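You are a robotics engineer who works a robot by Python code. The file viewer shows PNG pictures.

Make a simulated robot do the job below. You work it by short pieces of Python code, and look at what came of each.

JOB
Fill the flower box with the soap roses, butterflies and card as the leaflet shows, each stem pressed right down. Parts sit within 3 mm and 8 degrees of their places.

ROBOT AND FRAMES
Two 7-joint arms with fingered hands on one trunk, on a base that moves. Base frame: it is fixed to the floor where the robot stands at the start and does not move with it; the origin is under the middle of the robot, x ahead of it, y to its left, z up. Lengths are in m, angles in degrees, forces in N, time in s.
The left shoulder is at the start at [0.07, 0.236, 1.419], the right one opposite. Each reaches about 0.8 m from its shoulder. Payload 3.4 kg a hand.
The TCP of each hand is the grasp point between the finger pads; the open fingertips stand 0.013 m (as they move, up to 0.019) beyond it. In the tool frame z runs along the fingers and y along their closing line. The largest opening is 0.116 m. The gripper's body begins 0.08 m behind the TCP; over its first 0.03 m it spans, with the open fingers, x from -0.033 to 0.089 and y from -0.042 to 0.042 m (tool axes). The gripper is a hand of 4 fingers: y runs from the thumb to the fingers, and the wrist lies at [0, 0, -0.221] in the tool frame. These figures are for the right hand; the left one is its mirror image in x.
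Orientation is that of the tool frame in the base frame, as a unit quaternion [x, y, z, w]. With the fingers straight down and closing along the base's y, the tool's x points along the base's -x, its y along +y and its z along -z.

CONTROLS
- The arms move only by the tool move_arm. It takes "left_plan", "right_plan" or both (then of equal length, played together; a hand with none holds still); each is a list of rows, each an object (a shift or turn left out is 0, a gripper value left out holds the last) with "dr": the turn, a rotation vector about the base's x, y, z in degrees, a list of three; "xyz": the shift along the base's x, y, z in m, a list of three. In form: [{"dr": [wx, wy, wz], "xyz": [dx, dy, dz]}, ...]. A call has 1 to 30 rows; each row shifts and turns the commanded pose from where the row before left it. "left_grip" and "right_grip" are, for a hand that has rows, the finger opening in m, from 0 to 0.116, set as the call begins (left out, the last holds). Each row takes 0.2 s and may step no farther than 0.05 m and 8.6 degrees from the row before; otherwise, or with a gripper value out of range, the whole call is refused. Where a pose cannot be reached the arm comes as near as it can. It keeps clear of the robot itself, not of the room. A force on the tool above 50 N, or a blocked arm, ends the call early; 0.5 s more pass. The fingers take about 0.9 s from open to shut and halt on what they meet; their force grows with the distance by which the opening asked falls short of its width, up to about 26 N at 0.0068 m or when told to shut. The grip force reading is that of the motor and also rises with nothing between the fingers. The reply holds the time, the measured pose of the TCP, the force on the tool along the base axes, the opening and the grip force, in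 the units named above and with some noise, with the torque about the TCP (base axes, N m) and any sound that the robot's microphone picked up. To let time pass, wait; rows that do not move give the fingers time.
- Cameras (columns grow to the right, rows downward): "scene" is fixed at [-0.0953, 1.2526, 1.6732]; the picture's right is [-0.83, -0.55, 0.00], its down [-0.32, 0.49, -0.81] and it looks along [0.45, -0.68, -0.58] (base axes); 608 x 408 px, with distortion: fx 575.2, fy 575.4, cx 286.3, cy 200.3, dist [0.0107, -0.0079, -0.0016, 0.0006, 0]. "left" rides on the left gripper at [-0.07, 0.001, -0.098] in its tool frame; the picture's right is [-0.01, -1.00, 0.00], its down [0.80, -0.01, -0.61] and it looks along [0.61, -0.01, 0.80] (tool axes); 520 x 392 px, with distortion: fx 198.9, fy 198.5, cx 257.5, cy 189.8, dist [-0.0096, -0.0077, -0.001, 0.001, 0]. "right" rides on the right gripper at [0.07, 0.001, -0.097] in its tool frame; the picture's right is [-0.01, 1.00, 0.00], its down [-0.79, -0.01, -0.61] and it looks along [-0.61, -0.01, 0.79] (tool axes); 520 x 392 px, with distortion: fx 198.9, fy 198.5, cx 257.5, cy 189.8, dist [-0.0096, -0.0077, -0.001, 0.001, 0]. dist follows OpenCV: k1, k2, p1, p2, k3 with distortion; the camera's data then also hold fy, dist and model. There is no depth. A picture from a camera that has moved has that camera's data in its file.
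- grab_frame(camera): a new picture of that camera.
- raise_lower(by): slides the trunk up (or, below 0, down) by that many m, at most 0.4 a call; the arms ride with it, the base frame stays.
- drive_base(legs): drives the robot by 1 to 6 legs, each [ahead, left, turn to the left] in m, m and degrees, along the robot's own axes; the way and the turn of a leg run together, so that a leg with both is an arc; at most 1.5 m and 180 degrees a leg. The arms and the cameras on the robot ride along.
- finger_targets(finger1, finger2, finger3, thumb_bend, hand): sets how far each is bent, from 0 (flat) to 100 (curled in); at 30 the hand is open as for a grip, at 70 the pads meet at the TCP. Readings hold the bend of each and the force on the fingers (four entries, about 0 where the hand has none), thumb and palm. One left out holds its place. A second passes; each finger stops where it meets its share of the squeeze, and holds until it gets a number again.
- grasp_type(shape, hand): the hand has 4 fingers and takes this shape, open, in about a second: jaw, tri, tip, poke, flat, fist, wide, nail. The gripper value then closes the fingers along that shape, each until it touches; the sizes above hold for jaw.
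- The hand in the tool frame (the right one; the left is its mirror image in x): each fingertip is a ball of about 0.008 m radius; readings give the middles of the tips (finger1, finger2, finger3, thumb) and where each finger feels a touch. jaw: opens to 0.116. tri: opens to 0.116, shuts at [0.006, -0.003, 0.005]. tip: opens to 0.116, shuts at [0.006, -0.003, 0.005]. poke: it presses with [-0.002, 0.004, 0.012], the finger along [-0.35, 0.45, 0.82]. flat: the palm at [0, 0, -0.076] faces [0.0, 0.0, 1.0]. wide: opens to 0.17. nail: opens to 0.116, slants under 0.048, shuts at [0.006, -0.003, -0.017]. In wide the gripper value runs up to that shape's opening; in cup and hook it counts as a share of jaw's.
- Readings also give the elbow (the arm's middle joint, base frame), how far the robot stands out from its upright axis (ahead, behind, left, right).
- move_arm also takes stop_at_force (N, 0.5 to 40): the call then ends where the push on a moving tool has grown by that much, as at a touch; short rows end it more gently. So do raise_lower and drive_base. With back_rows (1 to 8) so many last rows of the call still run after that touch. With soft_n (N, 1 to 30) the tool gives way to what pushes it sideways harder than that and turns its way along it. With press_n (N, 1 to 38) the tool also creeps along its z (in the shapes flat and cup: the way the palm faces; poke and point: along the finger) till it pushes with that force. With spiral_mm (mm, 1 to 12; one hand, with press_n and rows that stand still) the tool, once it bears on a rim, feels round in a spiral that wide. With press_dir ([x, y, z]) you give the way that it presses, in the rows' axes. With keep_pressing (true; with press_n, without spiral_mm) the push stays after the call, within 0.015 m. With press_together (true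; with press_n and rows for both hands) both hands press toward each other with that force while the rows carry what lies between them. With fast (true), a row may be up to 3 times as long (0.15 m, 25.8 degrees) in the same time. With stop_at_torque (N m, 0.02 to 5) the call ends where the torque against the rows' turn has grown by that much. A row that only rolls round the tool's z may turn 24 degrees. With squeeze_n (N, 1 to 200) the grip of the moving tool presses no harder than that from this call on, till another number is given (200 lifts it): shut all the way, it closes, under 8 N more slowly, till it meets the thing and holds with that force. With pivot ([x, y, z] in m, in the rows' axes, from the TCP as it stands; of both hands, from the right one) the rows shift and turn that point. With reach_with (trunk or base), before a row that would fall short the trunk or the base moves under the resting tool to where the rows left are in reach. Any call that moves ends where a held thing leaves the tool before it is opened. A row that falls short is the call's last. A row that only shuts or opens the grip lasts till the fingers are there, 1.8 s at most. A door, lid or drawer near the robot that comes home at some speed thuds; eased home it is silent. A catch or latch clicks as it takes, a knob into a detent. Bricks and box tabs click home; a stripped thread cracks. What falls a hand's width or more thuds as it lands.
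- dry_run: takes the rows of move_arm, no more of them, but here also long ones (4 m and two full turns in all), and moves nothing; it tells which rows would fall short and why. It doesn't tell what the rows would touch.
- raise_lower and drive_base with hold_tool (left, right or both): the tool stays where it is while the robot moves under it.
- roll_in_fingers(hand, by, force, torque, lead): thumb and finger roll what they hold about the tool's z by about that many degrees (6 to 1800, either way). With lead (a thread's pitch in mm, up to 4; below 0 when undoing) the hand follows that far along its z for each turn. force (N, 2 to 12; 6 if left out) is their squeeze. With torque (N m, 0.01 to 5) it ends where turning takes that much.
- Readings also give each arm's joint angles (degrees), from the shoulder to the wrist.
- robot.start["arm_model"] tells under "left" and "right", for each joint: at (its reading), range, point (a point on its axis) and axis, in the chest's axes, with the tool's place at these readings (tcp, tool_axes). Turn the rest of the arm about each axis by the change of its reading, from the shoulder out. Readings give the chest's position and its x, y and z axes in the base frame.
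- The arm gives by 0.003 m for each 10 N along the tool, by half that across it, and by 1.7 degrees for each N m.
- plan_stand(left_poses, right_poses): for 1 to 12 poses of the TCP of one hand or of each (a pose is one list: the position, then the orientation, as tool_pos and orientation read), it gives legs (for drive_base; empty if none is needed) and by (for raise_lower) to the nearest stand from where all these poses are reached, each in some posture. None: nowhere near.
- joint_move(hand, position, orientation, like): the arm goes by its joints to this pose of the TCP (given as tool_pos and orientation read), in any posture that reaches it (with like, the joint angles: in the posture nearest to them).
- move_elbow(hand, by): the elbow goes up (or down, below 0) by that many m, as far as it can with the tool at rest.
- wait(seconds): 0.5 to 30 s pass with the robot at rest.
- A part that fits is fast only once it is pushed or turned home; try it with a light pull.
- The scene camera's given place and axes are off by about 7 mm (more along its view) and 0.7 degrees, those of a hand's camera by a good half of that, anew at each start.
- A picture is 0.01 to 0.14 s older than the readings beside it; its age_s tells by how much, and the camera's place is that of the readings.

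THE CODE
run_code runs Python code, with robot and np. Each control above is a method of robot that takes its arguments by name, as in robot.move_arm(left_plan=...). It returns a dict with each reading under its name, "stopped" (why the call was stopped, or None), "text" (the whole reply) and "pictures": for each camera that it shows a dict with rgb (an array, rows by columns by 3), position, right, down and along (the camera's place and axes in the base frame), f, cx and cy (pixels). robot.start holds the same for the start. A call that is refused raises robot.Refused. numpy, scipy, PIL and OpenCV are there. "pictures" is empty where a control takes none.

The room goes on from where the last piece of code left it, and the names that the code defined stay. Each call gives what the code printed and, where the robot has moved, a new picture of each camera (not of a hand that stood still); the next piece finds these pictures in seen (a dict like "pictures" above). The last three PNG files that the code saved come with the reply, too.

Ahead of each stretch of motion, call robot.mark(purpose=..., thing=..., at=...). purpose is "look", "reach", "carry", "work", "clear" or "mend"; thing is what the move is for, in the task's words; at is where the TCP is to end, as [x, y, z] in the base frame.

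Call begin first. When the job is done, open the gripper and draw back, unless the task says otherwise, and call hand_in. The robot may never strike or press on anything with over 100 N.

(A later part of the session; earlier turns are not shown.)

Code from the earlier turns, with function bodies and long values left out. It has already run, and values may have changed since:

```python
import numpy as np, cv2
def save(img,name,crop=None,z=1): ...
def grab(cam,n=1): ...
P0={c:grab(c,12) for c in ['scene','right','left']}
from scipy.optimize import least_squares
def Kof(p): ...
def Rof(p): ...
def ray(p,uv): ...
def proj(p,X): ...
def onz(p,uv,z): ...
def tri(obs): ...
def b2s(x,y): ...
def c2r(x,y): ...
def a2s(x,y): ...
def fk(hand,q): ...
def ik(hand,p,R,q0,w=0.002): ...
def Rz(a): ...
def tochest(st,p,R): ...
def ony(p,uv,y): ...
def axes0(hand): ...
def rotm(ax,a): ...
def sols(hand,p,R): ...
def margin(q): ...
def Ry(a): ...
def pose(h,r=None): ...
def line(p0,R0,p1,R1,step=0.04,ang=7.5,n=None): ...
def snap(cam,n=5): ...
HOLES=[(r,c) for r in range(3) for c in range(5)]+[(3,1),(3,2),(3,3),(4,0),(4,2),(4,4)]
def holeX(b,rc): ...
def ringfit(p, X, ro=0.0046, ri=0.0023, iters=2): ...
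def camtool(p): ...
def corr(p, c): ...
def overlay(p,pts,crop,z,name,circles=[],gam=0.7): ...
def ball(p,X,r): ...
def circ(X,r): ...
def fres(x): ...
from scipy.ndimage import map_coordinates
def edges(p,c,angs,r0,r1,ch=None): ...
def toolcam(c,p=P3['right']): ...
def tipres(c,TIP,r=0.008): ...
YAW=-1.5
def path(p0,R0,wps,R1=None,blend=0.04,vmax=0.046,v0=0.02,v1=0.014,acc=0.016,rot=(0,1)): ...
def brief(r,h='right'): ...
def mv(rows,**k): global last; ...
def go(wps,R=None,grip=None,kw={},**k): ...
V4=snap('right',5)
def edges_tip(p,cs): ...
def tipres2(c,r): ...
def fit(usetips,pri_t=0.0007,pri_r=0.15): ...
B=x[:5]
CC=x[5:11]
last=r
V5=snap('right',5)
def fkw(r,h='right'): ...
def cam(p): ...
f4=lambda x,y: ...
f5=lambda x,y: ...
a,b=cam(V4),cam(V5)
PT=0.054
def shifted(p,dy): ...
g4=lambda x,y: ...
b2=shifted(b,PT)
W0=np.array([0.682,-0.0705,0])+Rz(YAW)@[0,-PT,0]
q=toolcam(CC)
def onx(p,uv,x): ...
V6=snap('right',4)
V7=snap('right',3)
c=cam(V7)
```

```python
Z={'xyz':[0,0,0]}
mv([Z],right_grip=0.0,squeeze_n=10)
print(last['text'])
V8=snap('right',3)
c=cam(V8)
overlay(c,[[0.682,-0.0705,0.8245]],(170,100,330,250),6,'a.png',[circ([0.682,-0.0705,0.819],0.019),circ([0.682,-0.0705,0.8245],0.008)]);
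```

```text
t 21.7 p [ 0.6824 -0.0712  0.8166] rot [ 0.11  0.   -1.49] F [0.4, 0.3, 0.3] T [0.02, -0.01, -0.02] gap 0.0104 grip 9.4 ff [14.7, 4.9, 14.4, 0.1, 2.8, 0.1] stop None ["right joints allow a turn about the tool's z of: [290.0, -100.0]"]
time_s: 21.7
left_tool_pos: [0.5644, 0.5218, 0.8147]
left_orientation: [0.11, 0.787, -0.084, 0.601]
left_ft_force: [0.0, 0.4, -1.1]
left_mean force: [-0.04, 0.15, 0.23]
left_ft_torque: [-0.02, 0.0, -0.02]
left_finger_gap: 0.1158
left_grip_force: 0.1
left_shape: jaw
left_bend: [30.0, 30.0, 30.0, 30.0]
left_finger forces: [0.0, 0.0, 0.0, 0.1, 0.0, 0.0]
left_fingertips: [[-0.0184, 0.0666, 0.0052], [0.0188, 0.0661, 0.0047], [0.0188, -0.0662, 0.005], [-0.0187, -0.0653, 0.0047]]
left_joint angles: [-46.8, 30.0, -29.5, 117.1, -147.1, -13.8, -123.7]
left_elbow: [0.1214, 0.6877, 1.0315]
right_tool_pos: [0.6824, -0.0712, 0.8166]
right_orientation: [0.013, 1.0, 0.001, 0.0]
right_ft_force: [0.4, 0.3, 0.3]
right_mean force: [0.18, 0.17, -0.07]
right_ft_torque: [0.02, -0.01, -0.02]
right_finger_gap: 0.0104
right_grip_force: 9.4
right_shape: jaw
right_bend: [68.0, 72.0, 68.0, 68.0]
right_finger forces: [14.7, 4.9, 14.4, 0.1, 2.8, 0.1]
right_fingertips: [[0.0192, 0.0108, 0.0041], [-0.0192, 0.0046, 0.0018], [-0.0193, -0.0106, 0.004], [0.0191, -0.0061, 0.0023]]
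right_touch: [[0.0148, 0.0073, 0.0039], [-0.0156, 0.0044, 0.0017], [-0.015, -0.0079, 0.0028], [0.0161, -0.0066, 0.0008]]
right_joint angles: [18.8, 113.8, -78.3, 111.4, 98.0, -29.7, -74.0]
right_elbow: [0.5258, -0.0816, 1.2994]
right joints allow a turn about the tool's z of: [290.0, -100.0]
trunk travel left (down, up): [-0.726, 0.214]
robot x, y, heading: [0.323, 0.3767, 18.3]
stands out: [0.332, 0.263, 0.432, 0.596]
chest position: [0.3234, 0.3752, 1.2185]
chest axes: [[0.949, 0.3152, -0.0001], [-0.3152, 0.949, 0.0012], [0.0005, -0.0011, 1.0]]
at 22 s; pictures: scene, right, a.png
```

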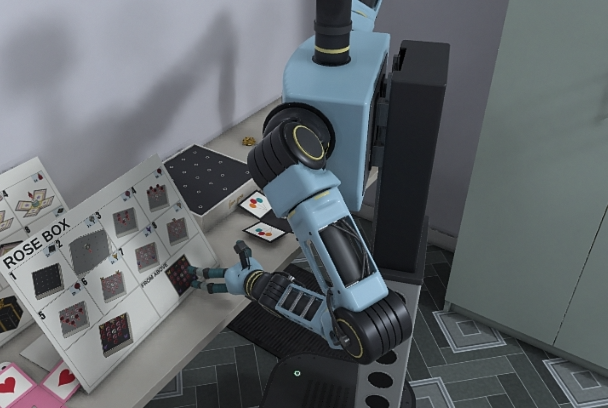

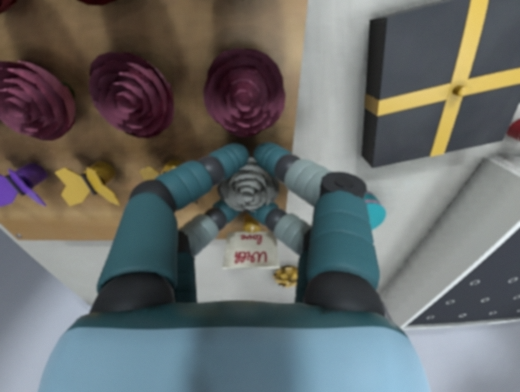

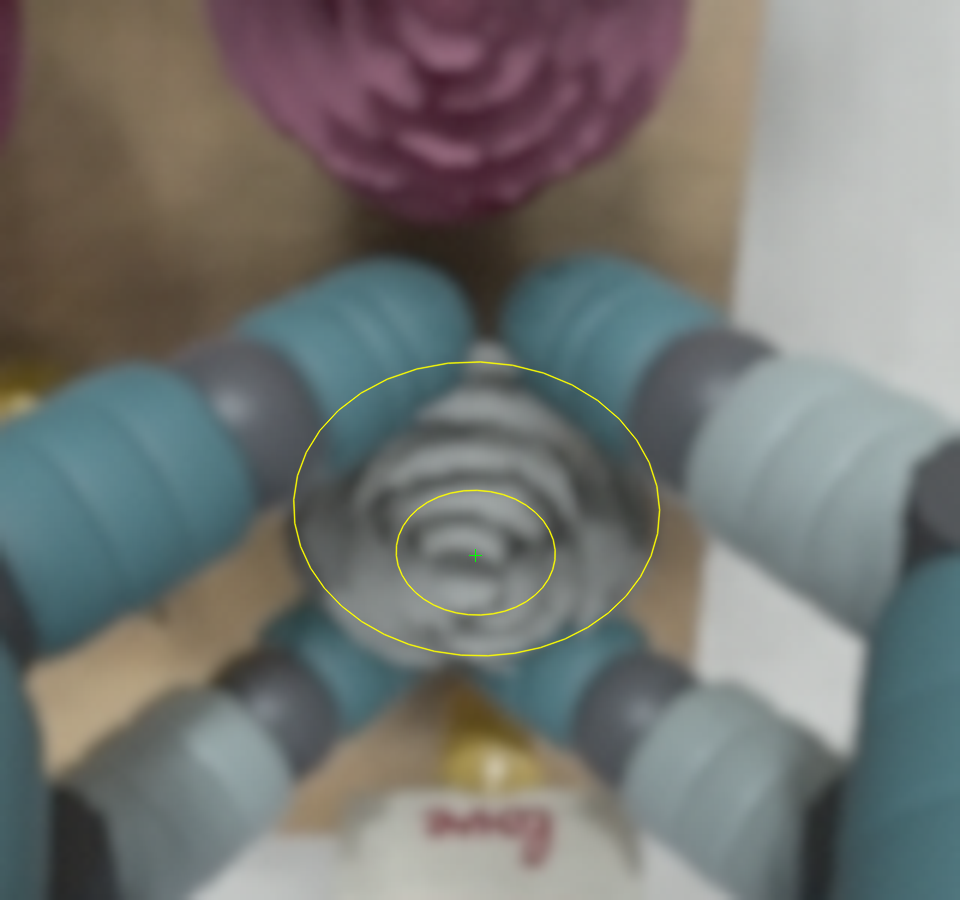

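```python
robot.mark(purpose='carry',thing='white soap rose',at=[0.8373,0.273,0.836])
p0=pose('right')[0]
go([p0+[0,0,0.062]],v0=0.008,acc=0.008,v1=0.012)
print(last['right_fingertips'],last.get('right_touch'))
V9=snap('right',3)
c=cam(V9);T=c['tcp']
overlay(c,[T+[0,0,0.008],[0.682,-0.0705,0.7934]],(170,100,330,250),6,'a.png',[circ(T+[0,0,0.0024],0.019),circ(T+[0,0,0.008],0.008)]);
save(snap('left',3)['rgb'],'b.png',(260,0,520,130),5)
```

```text
t 23.2 p [ 0.6816 -0.0706  0.8795] rot [ 0.11  0.   -1.49] F [-0.5, -0.5, 0.0] T [0.0, 0.02, -0.01] gap 0.0098 grip 10.5 ff [14.3, 4.6, 13.9, 0.1, 2.3, 0.1] stop None ["right joints allow a turn about the tool's z of: [290.0, -90.0]"]
[[0.0192, 0.0108, 0.0041], [-0.0192, 0.0046, 0.0018], [-0.0193, -0.0106, 0.004], [0.0191, -0.0061, 0.0023]] [[0.0139, 0.0079, 0.0031], [-0.0163, 0.0038, 0.0012], [-0.0145, -0.0085, 0.0031], [0.0157, -0.0056, 0.0009]]
at 23 s; pictures: scene, right, a.png, b.png
```

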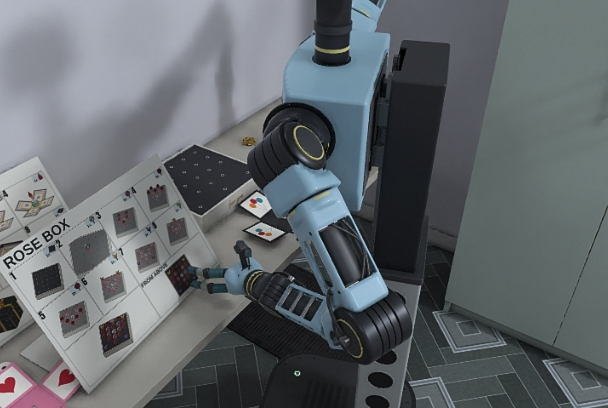

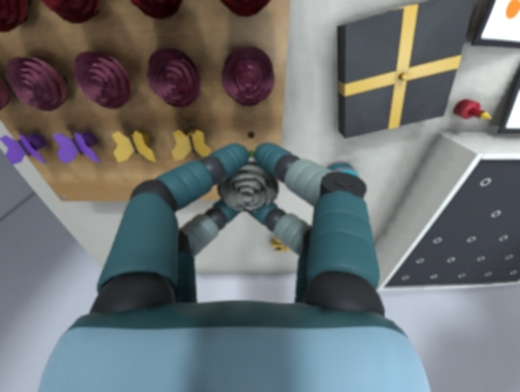

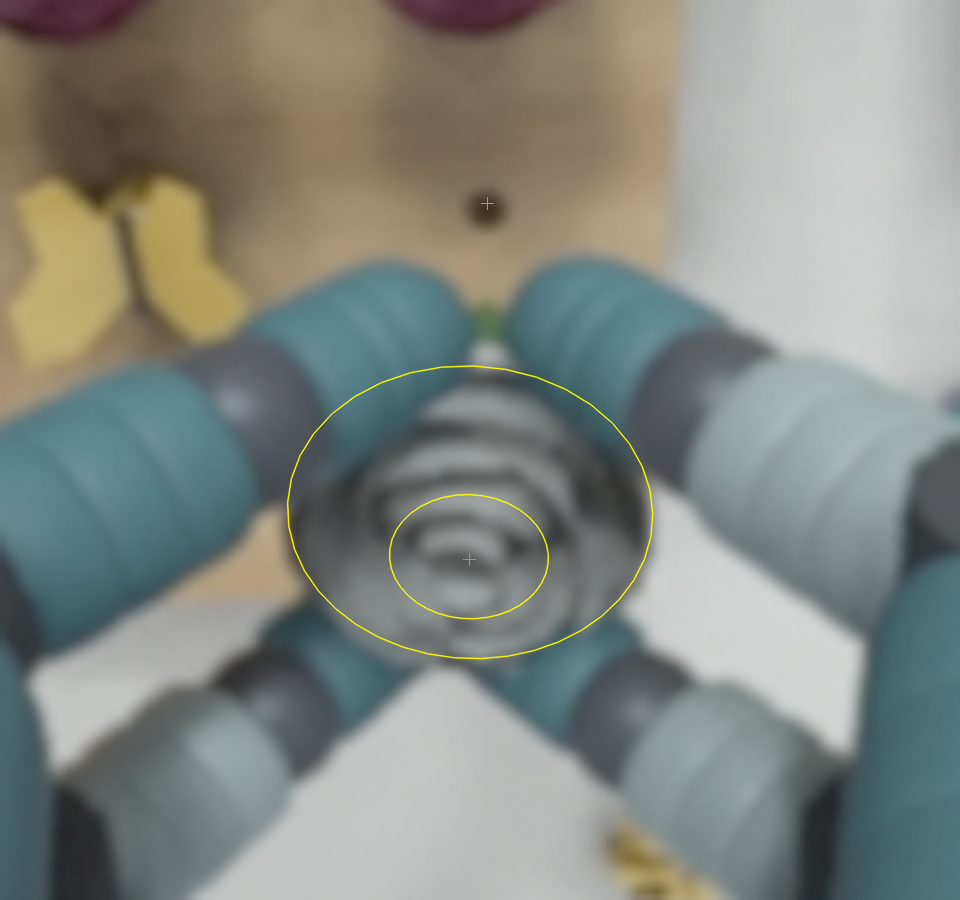

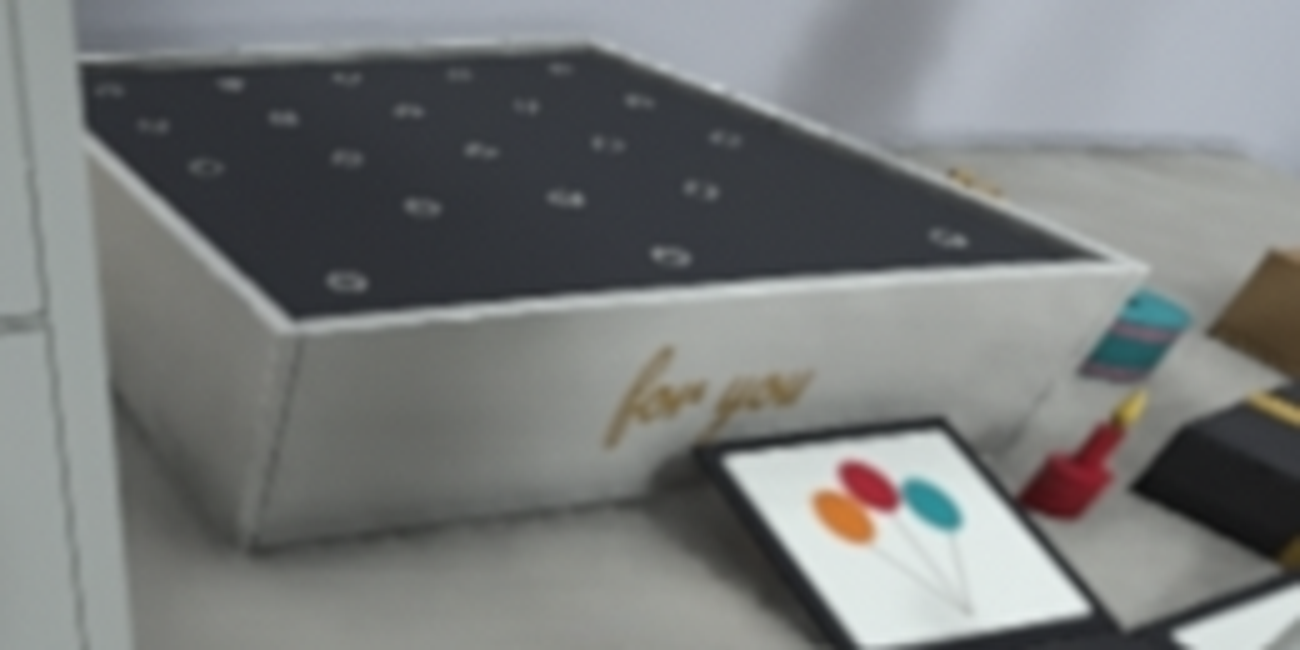

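```python
c=cam(V9);q=toolcam(CC)
print('tray hole',onz(c,np.array([487,209])/6+[169.5,99.5],0.7934))
for v in (320,305): print('stem',onx(q,np.array([488,v])/6+[169.5,99.5],0.0))
overlay(c,[],(232,125,270,170),22,'a.png');
for z in (0.04,0.045,0.05,0.055): print(z,proj(q,[[0,0,z],[0.002,0,z]]))
```

```text
tray hole [[ 0.683  -0.0707  0.7934]]
stem [[0.     0.0009 0.0442]]
stem [[0.     0.0008 0.0487]]
0.04 [[249.6069 155.2799]
 [249.516  153.0092]]
0.045 [[249.7587 152.3922]
 [249.6712 150.1556]]
0.05 [[249.9033 149.6423]
 [249.8191 147.4394]]
0.055 [[250.0412 147.0208]
 [249.9601 144.8508]]
at 23 s; pictures: a.png
```

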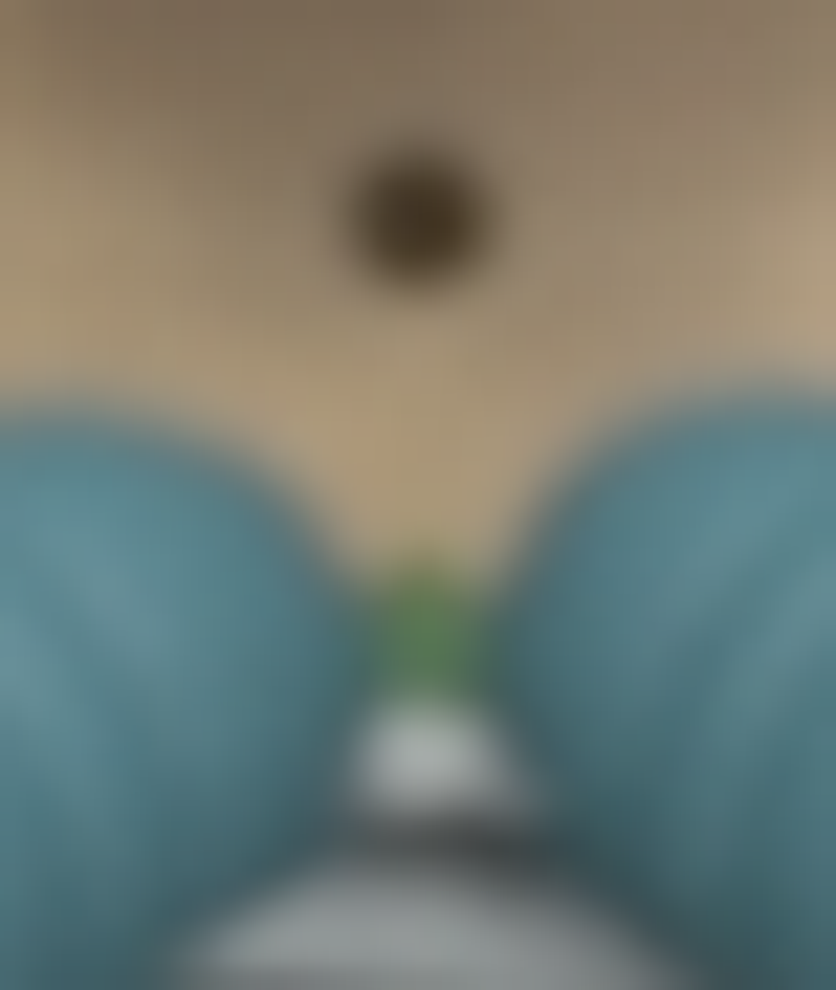

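```python
H=holeX(B,(2,2))
go([[0.75,0.10,0.895],[H[0]-0.0005,H[1]-0.0007,0.877]],blend=0.15)
print(last['right_joint angles'])
def boxfix(V,B,free,minsc=0.7,verbose=True):
    c=cam(V);out=[]
    for k in free:
        X=holeX(B,k);uv=proj(c,X)[0]
        if not(12<uv[0]<508 and 10<uv[1]<300): continue
        u,Xf,s_=ringfit(c,X)
        if s_>minsc and np.linalg.norm(Xf-X)<0.004: out.append((k,u,Xf-X,s_))
    if verbose:
        for o in out: print('  ',o[0],np.round(o[2][:2]*1000,1),round(o[3],2))
    return out
V10=snap('right',3)
o=boxfix(V10,B,HOLES)
c=cam(V10);T=c['tcp']
overlay(c,[holeX(B,k) for k in HOLES],(100,0,400,250),4,'a.png');
```

```text
t 26.7 p [0.8359 0.2695 0.8762] rot [-0.23  0.11 -1.49] F [0.4, 0.5, -0.4] T [0.0, -0.02, 0.0] gap 0.0092 grip 9.7 ff [13.3, 5.2, 12.9, 0.0, 3.3, 0.1] stop None ["right joints allow a turn about the tool's z of: [220.0, -140.0]"]
[35.8, 49.2, -43.4, 103.6, 58.8, -97.6, -31.8]
   (2, 0) [0.5 0.1] 0.86
   (2, 1) [ 0.6 -0.2] 0.86
   (2, 2) [ 0.2 -0.7] 0.73
   (2, 3) [ 0.5 -0.7] 0.86
   (2, 4) [ 0.5 -1. ] 0.87
   (3, 1) [ 0.3 -0.1] 0.83
   (3, 2) [ 0.3 -0.3] 0.83
   (3, 3) [ 0.3 -0.6] 0.84
at 27 s; pictures: scene, right, a.png
```

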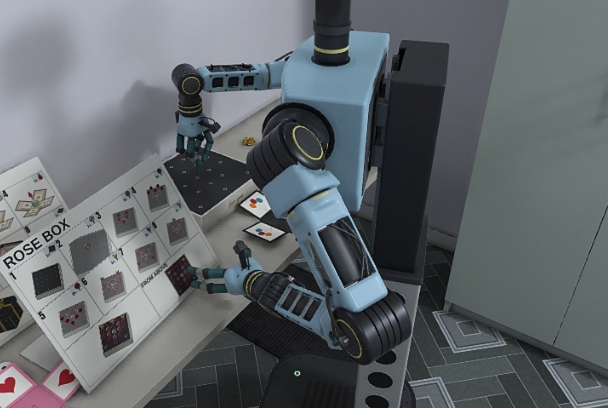

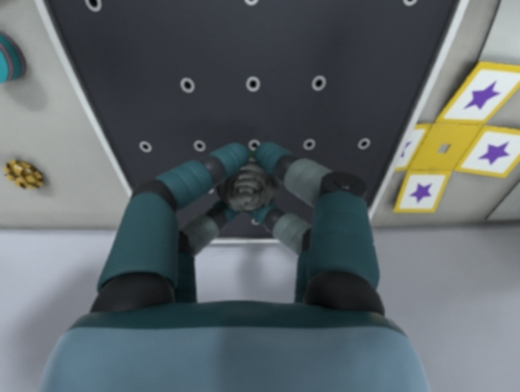

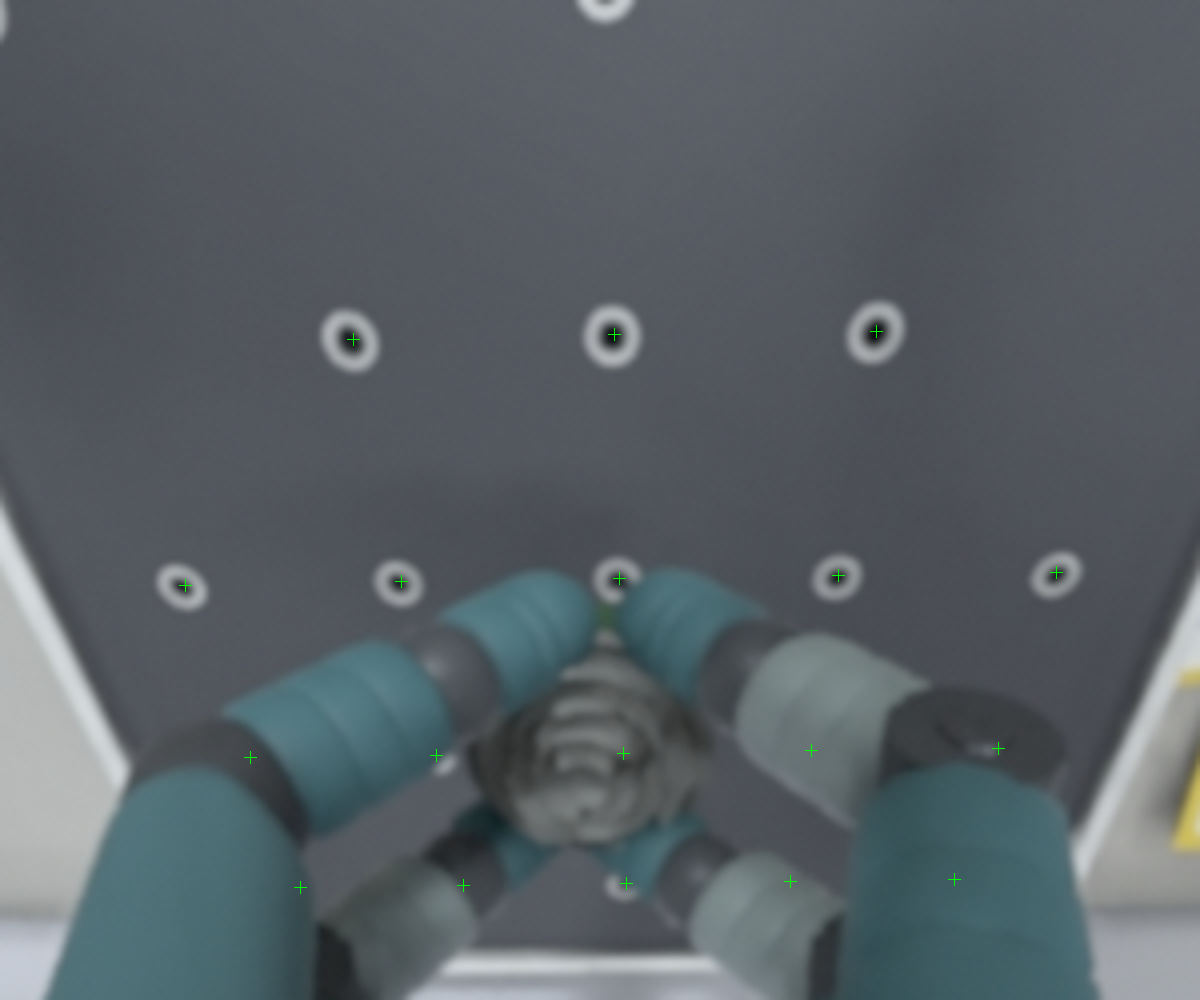

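```python
B[0]+=0.0004;B[1]-=0.0004;B[4]=0.049
H=holeX(B,(2,2));tgt=H+[-0.0005,-0.0007,0]
go([[tgt[0],tgt[1],0.8655]],v0=0.006,v1=0.004,acc=0.003)
print(tgt-pose('right')[0])
V11=snap('right',3)
o=boxfix(V11,B,HOLES)
c=cam(V11);T=c['tcp']
overlay(c,[holeX(B,k) for k in HOLES],(220,120,290,190),14,'a.png');
save(snap('left',3)['rgb'],'b.png',(300,0,420,70),10)
```

```text
t 27.8 p [0.8388 0.2715 0.8656] rot [-0.23  0.11 -1.49] F [-1.1, -0.8, 0.3] T [0.02, -0.02, 0.02] gap 0.0092 grip 9.4 ff [13.2, 5.2, 12.9, 0.1, 3.4, 0.1] stop None ["right joints allow a turn about the tool's z of: [220.0, -140.0]"]
[-0.0016  0.0004 -0.0532]
   (0, 2) [-1.  0.] 0.87
   (2, 0) [-0.5 -0.1] 0.87
   (2, 1) [-0.5  0.1] 0.87
   (2, 3) [-0.4  0.4] 0.86
   (2, 4) [-0.5  0.6] 0.87
   (3, 1) [-0.2  0.2] 0.83
   (3, 2) [-0.3  0.4] 0.83
   (3, 3) [-0.3  0.5] 0.84
at 28 s; pictures: scene, right, a.png, b.png
```

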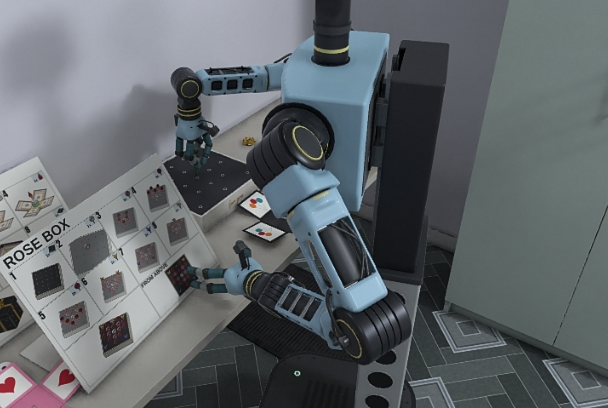

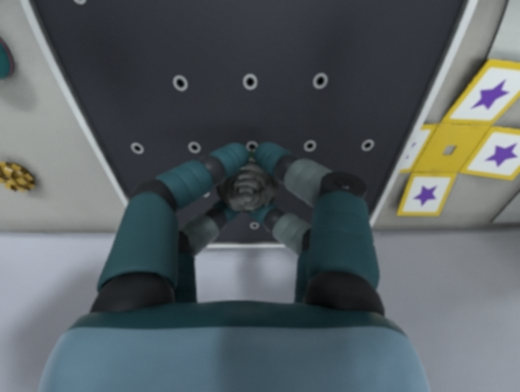

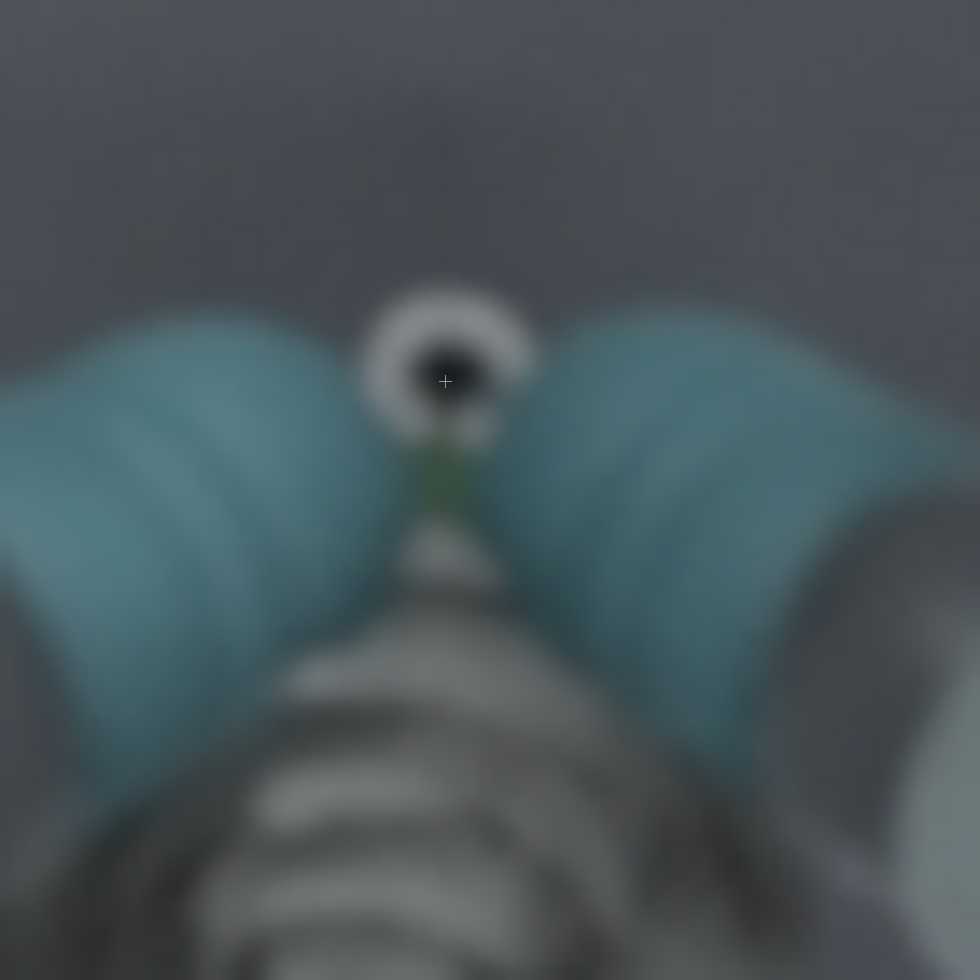

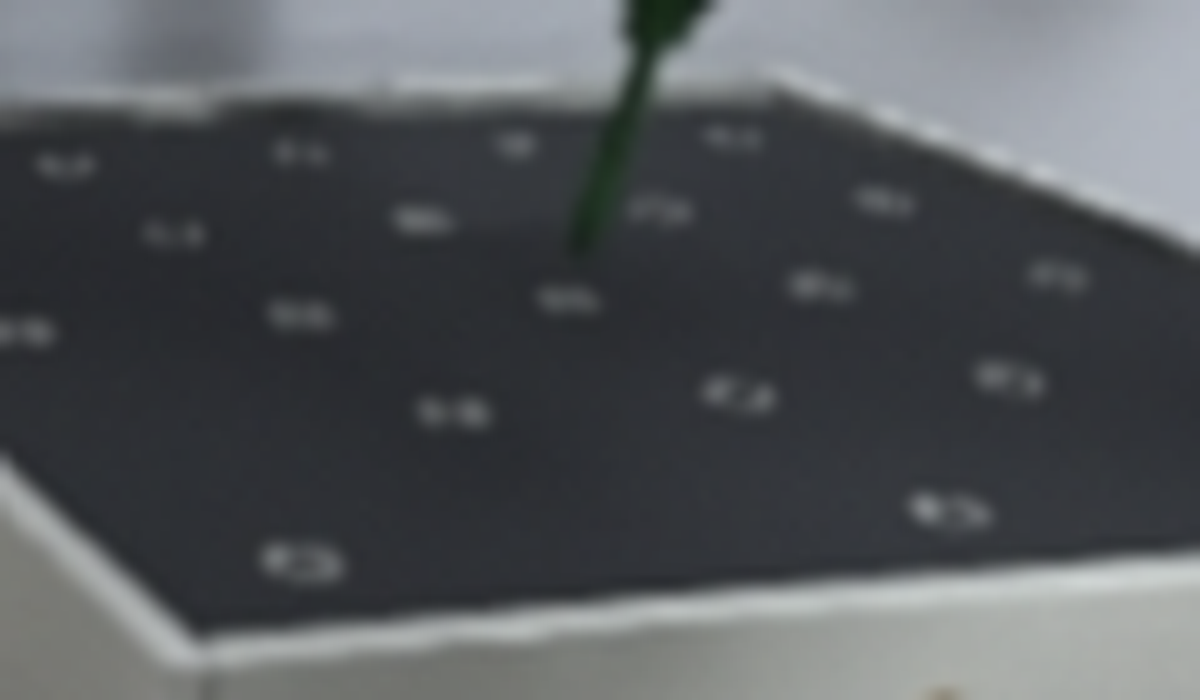

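```python
rows=[{'xyz':[-0.0014,0.0004,-0.003]}]+[{'xyz':[0,0,-0.004]}]*8
mv(rows,stop_at_force=6)
print(last['text'][-900:])
V12=snap('right',3)
c=cam(V12);T=c['tcp']
overlay(c,[holeX(B,k) for k in HOLES],(190,110,310,230),8,'a.png');
save(snap('left',3)['rgb'],'b.png',(300,0,420,70),10)
```

```text
t 30.7 p [0.8379 0.2739 0.8327] rot [-0.23  0.23 -1.6 ] F [1.5, 2.1, 2.7] T [-0.01, -0.01, -0.03] gap 0.0105 grip 10.7 ff [14.1, 6.6, 14.0, 0.1, 4.4, 0.1] stop stopped in row 9 (right hand): the force on the tool changed by as much as was asked; the commanded pose now lies on the row's line, as far along as the tool got ["right joints allow a turn about the tool's z of: [250.0, -140.0]", 'heard: snap', "stopped in row 9 (right hand): the force on the tool changed by as much as was asked; the commanded pose now lies on the row's line, as far along as the tool got"]
right_finger forces: [14.1, 6.6, 14.0, 0.1, 4.4, 0.1]
right_fingertips: [[0.0194, 0.0111, 0.0029], [-0.0189, 0.0037, 0.0009], [-0.0193, -0.0106, 0.004], [0.0186, -0.0069, 0.0017]]
right_touch: [[0.0154, 0.0079, 0.0036], [-0.017, 0.0026, 0.0008], [-0.0151, -0.0084, 0.003], [0.0163, -0.006, 0.0012]]
right_joint angles: [33.5, 46.9, -45.9, 98.6, 55.1, -92.1, -33.5]
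right_elbow: [0.6457, 0.0372, 1.0629]
right joints allow a turn about the tool's z of: [250.0, -140.0]
trunk travel left (down, up): [-0.726, 0.214]
robot x, y, heading: [0.323, 0.3767, 18.3]
stands out: [0.507, 0.263, 0.433, 0.499]
chest position: [0.3236, 0.3762, 1.2181]
chest axes: [[0.949, 0.3153, -0.0011], [-0.3153, 0.949, -0.0001], [0.001, 0.0005, 1.0]]
heard: snap
stopped in row 9 (right hand): the force on the tool changed by as much as was asked; the commanded pose now lies on the row's line, as far along as the tool got
at 31 s; pictures: scene, right, a.png, b.png
```

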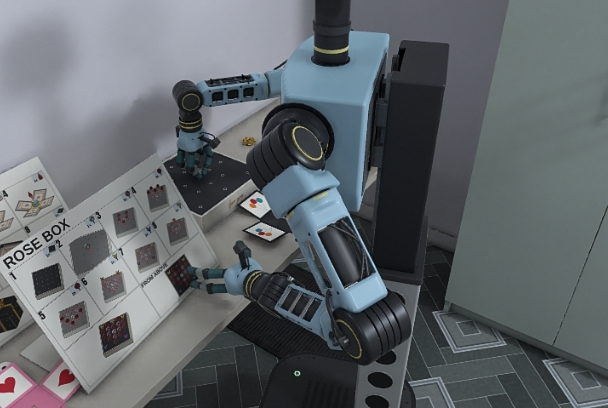

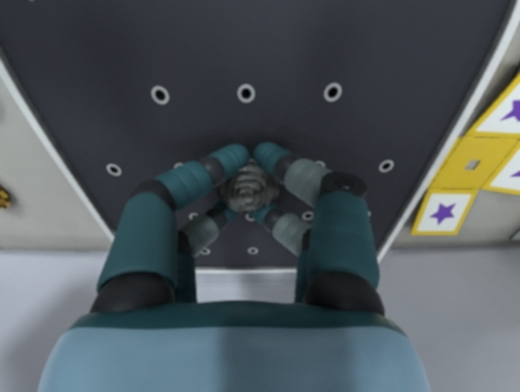

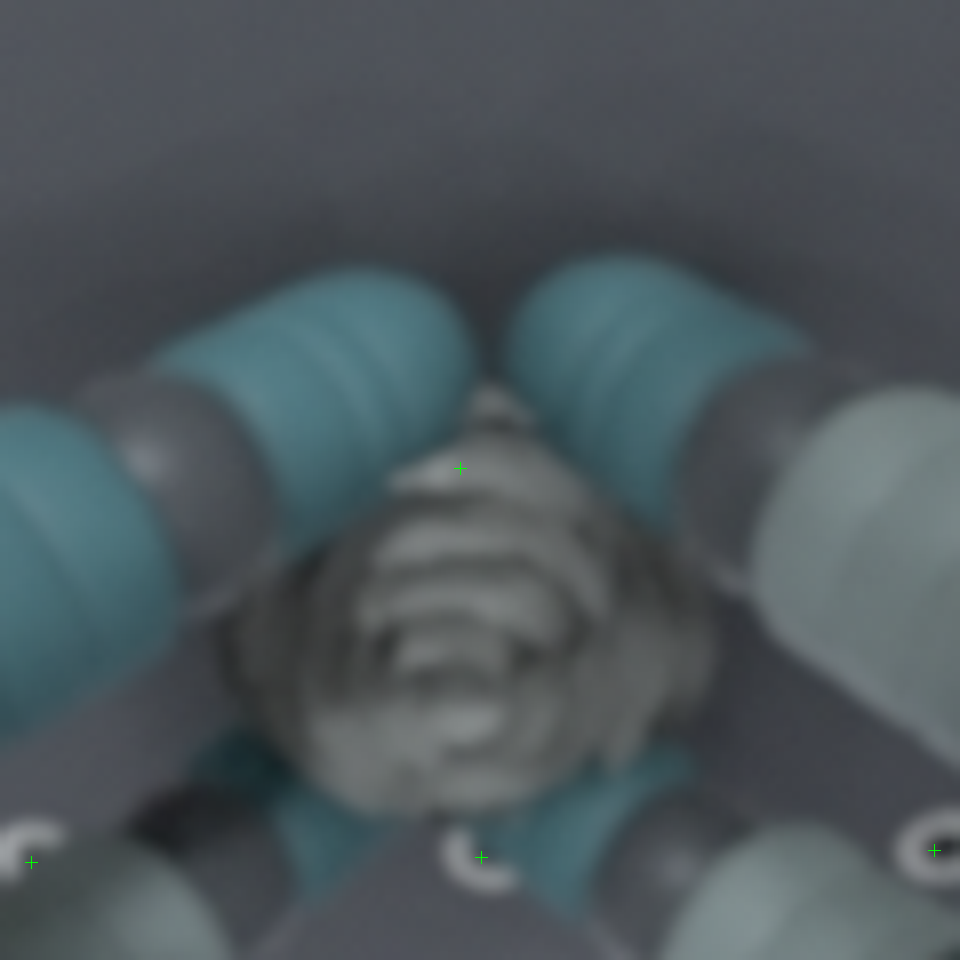

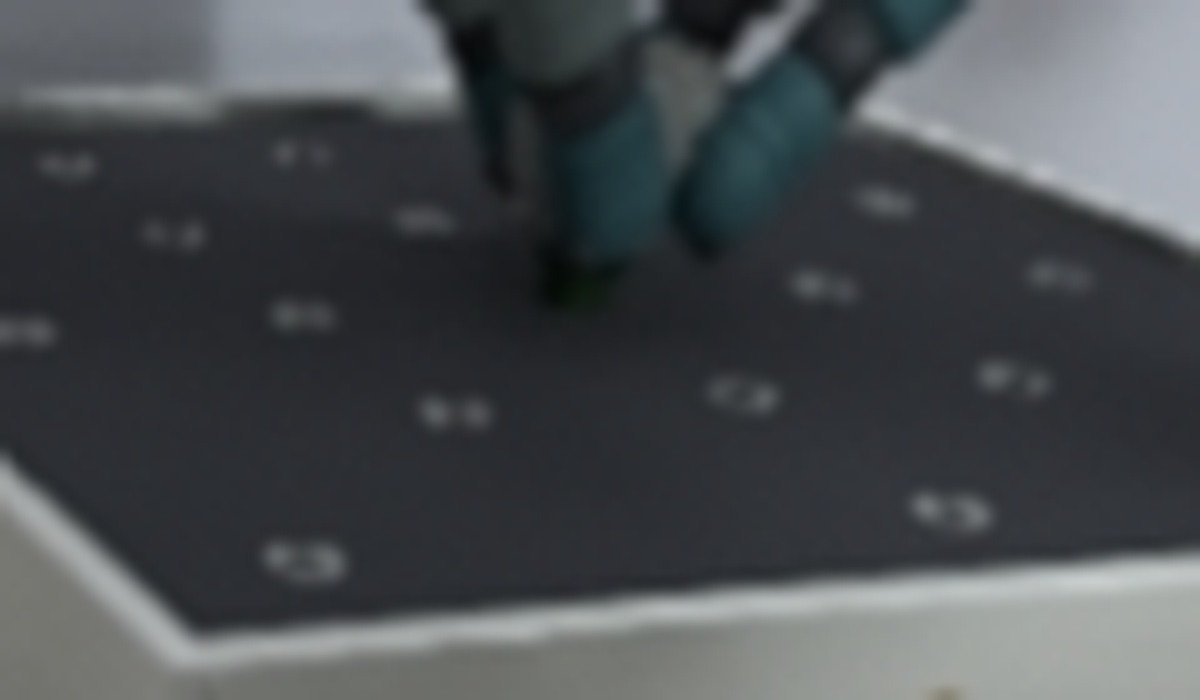

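```python
o=boxfix(V12,B,[k for k in HOLES if k!=(2,2)])
p0=pose('right')[0]
robot.mark(purpose='clear',thing='white soap rose',at=[p0[0],p0[1],0.872])
mv([Z],right_grip=0.028)
go([[p0[0],p0[1],0.872]],v0=0.01,acc=0.01,v1=0.02)
V13=snap('right',3)
o=boxfix(V13,B,[k for k in HOLES if k!=(2,2)])
c=cam(V13);H=holeX(B,(2,2))
overlay(c,[holeX(B,k) for k in HOLES]+[H+[0,0,0.031]],(170,60,330,230),6,'a.png',[circ(H+[0,0,0.0256],0.019)]);
save(snap('left',3)['rgb'],'b.png',(300,0,420,70),10)
```

```text
(0, 2) [-0.7  1.1] 0.85
   (0, 3) [-0.3  1.4] 0.72
   (1, 1) [-0.4  1. ] 0.83
   (2, 0) [-0.3  1.4] 0.85
   (2, 4) [-0.6  1.2] 0.86
   (3, 1) [-0.3  1.5] 0.8
   (3, 2) [-0.5  1.5] 0.79
   (3, 3) [-0.5  1.4] 0.81
t 31.9 p [0.8378 0.272  0.8325] rot [-0.23  0.11 -1.49] F [-0.4, 0.0, 0.4] T [0.02, 0.01, 0.0] gap 0.0281 grip 0.0 ff [0.0, 0.0, 0.1, 0.0, 0.0, 0.1] stop None ["right joints allow a turn about the tool's z of: [250.0, -140.0]"]
t 33.3 p [0.8376 0.2746 0.8698] rot [ 0.   -0.23 -1.6 ] F [0.0, 0.1, -0.2] T [-0.01, 0.0, -0.03] gap 0.028 grip 0.1 ff [0.1, 0.1, 0.0, 0.1, 0.0, 0.0] stop None ["right joints allow a turn about the tool's z of: [220.0, -140.0]"]
   (0, 2) [-0.8  1.3] 0.86
   (1, 1) [-0.5  1. ] 0.74
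   (1, 2) [-0.3  1.2] 0.83
   (1, 3) [-0.8  1.5] 0.87
   (2, 0) [-0.4  1.1] 0.86
   (2, 1) [-0.5  1.2] 0.85
   (2, 3) [-1.1  1.4] 0.73
   (2, 4) [-0.6  2. ] 0.87
   (3, 1) [-0.2  1.1] 0.84
   (3, 2) [-0.2  1.5] 0.84
   (3, 3) [-0.2  1.7] 0.85
at 33 s; pictures: scene, right, a.png, b.png
```

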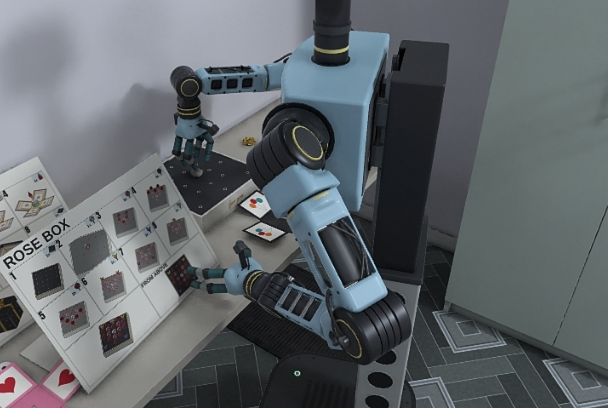

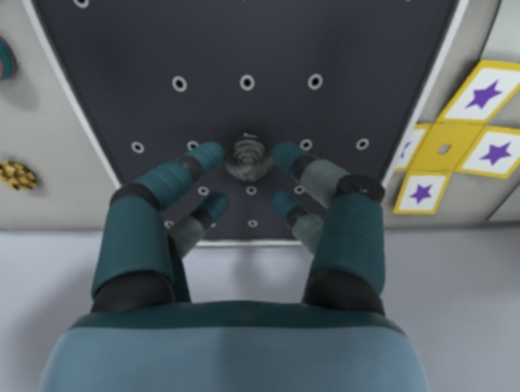

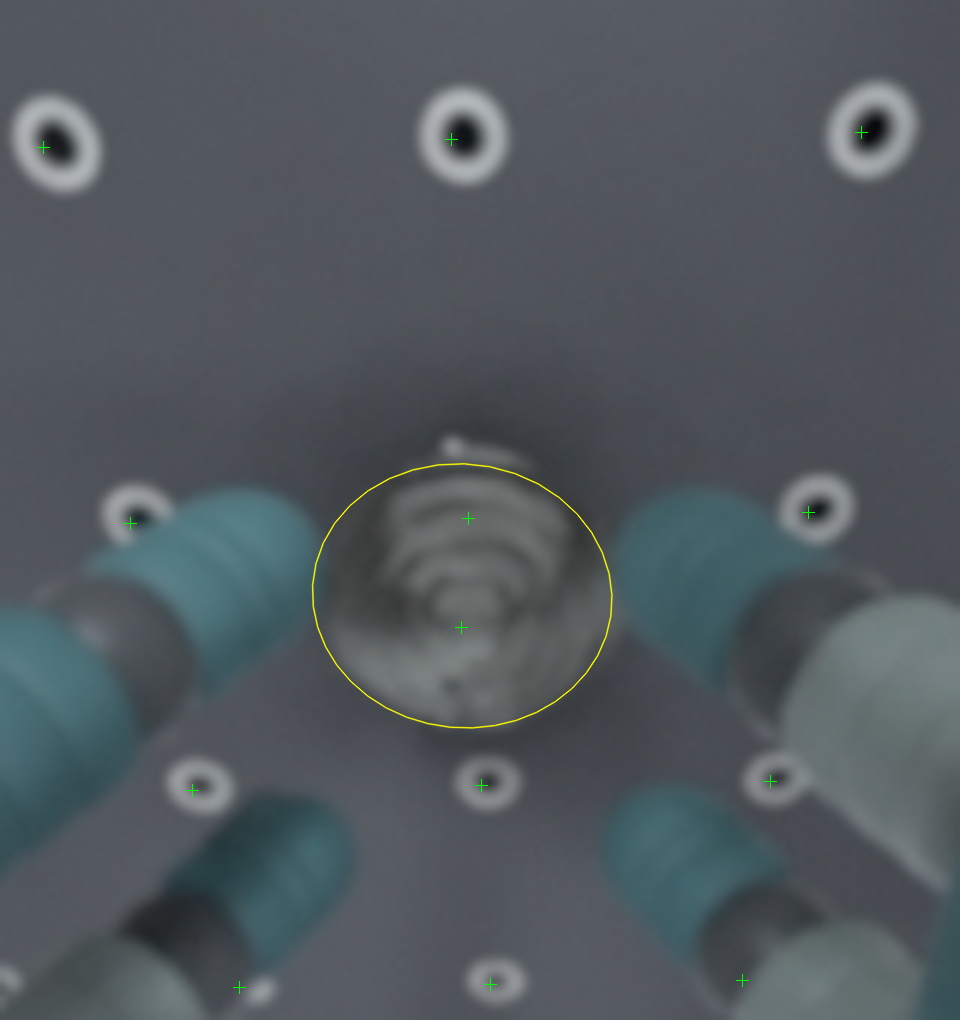

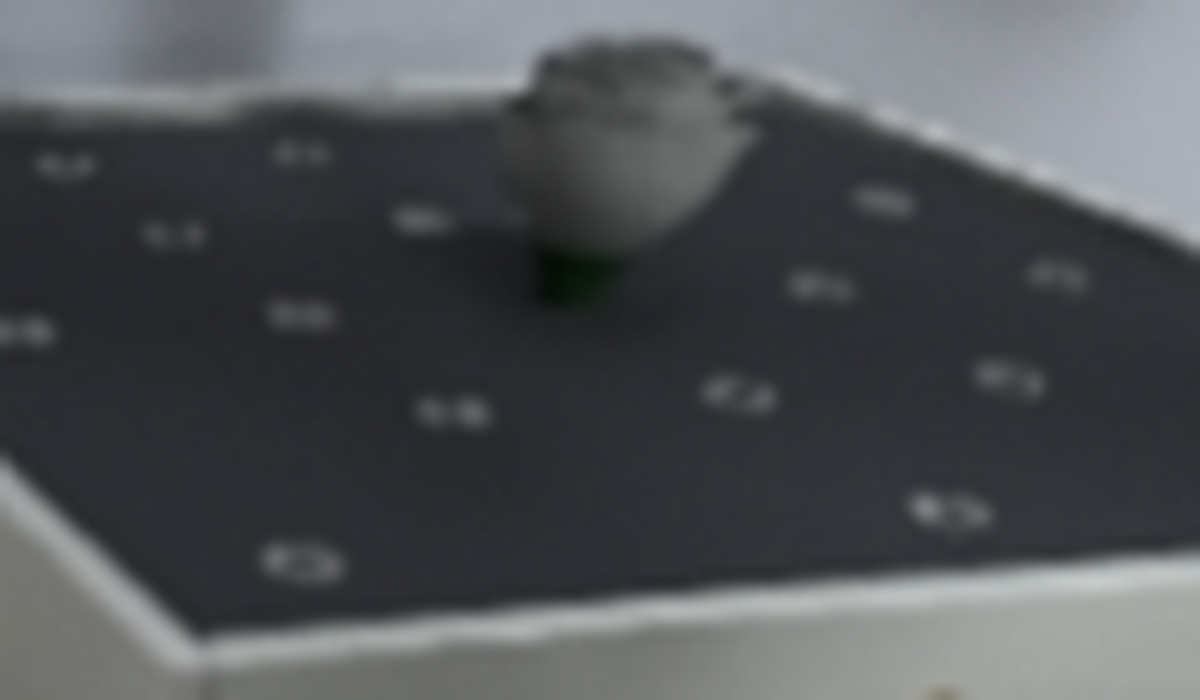

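```python
def rosefit(c,X,z=0.819,thr=0.68,dbg=False):
    img=c['avg'];f=(img[...,1]-thr*img[...,0])   # <0 on pink/red
    teal=img[...,1]-1.05*img[...,0]
    X=np.array([X[0],X[1],z],float)
    for it in range(2):
        pts=[]
        for a in np.radians(np.arange(0,360,8)):
            rr=np.arange(0.012,0.0265,0.0002);W=X+rr[:,None]*[np.cos(a),np.sin(a),0];u=proj(c,W)
            if u[:,0].min()<1 or u[:,0].max()>518 or u[:,1].min()<1: continue
            v=map_coordinates(f,[u[:,1],u[:,0]],order=1);t=map_coordinates(teal,[u[:,1],u[:,0]],order=1)
            if v[0]>-1 or v.max()<1: continue
            i=np.argmax(v>0)
            if t[:min(i+12,len(t))].max()>0: continue
            pts.append(W[i-1]+(W[i]-W[i-1])*(-v[i-1])/(v[i]-v[i-1]))
        pts=np.array(pts)
        if len(pts)<12: return None
        s=least_squares(lambda x:np.r_[np.linalg.norm(pts[:,:2]-x[:2],axis=1)-x[2],(x[2]-0.0195)*1.0],[X[0],X[1],0.0195],loss='soft_l1',f_scale=0.0007)
        X[:2]=s.x[:2]
    return X,s.x[2],len(pts),np.std(s.fun)
TR_=np.array([0.6828,-0.0706,0.053,-1.5])
def trayX(i,j): return np.array([TR_[0],TR_[1],0])+Rz(TR_[3])@[-TR_[2]*i,-TR_[2]*j,0]
for nm,V in (('V5',V5),('V6',V6),('V7',V7),('V9',V9)):
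    for j in range(4):
        r=rosefit(cam(V),trayX(1,j))
        if r: print(nm,j,np.round((r[0]-trayX(1,j))[:2]*1000,1),round(r[1],4),r[2],round(r[3],4))
for i in (1,2,3):
    print([ (lambda r: None if r is None else np.round((r[0]-trayX(i,j))[:2]*1000,1).tolist())(rosefit(corr(P0['right'],CC),trayX(i,j)+[-0.003,0.004,0])) for j in range(5)])
```

```text
V5 0 [ 0.7 -0.7] 0.0187 45 0.0004
V5 1 [ 0.7 -0.1] 0.019 45 0.0004
V5 2 [0.2 0.5] 0.0195 45 0.0009
V5 3 [0.2 2.3] 0.0206 41 0.0021
V6 0 [ 0.7 -0.1] 0.0189 45 0.0004
V6 1 [0.6 0.1] 0.0192 45 0.0003
V6 2 [-0.   0.6] 0.0202 44 0.0014
V6 3 [-3.4  6.2] 0.0208 15 0.001
V7 0 [-0.3 -0.2] 0.0188 45 0.0005
V7 1 [-0.6  0.8] 0.0191 45 0.0004
V7 2 [-2.5  2.6] 0.0212 30 0.002
V9 0 [ 0.3 -0.3] 0.0187 45 0.0004
V9 1 [ 0.3 -0.2] 0.0191 45 0.0004
V9 2 [-0.2  0.1] 0.0196 45 0.0009
V9 3 [-0.2  1.5] 0.0205 39 0.002
[None, [-3.0, -3.2], [-3.2, -2.6], [-2.9, -1.9], [-2.4, -1.4]]
[None, [-3.0, -3.6], [-1.8, -2.4], [-1.6, -2.3], [-1.2, -1.4]]
[[-2.4, -4.2], [-2.0, -1.9], [-1.4, -1.8], [-1.0, -1.6], [-0.3, -1.2]]
at 33 s; pictures: none, as the robot has not moved
```

```python
TR_[:2]+=[0.0003,-0.0002]
B[:2]+=[-0.0002,0.0005]
ZH=0.846;ZG=0.8185
def to_pick(X,name,release=False,zh=ZH,grip=0.029,ztr=0.882,R=None):
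    p0,R0=pose('right')
    wps=[[X[0],X[1],ztr],[X[0],X[1],zh]];bl=[(0.09,0.03)]
    if p0[2]<0.865: wps=[[p0[0],p0[1],ztr+0.004]]+wps;bl=[(0.022,0.06)]+bl
    if release:
        robot.mark(purpose='clear',thing=CUR['name'],at=[p0[0],p0[1],ztr])
        mv([Z],right_grip=0.028)
    robot.mark(purpose='reach',thing=name,at=[X[0],X[1],ZG])
    CUR.update(name=name,X=np.array(X))
    return go(wps,R=R,grip=None if release else grip,blend=bl,v0=0.014,acc=0.014,v1=0.01)
CUR={}
def pick_look():
    V=snap('right',3);c=cam(V);X=CUR['X'];r=rosefit(c,X)
    print('rose',np.round((r[0]-X)[:2]*1000,1),round(r[1],4),r[2],round(r[3],4),'hand err',np.round((c['tcp']-r[0])[:2]*1000,1))
    CUR['fit']=r[0];CUR['Vp']=V
    return r,c
to_pick(trayX(1,0),'pink soap rose',grip=None)
r,c=pick_look()
overlay(c,[r[0]],(170,90,330,240),5,'a.png',[circ(r[0],r[1])]);
```

```text
t 36.8 p [ 0.6304 -0.067   0.8498] rot [ 0.    0.   -1.38] F [-1.1, 0.2, 1.3] T [0.0, 0.02, 0.0] gap 0.028 grip 0.0 ff [0.0, 0.0, 0.0, 0.0, 0.0, 0.0] stop None ["right joints allow a turn about the tool's z of: [300.0, -90.0]"]
rose [-1.1  0.1] 0.019 37 0.0007 hand err [1.4 2.4]
at 37 s; pictures: scene, right, a.png
```

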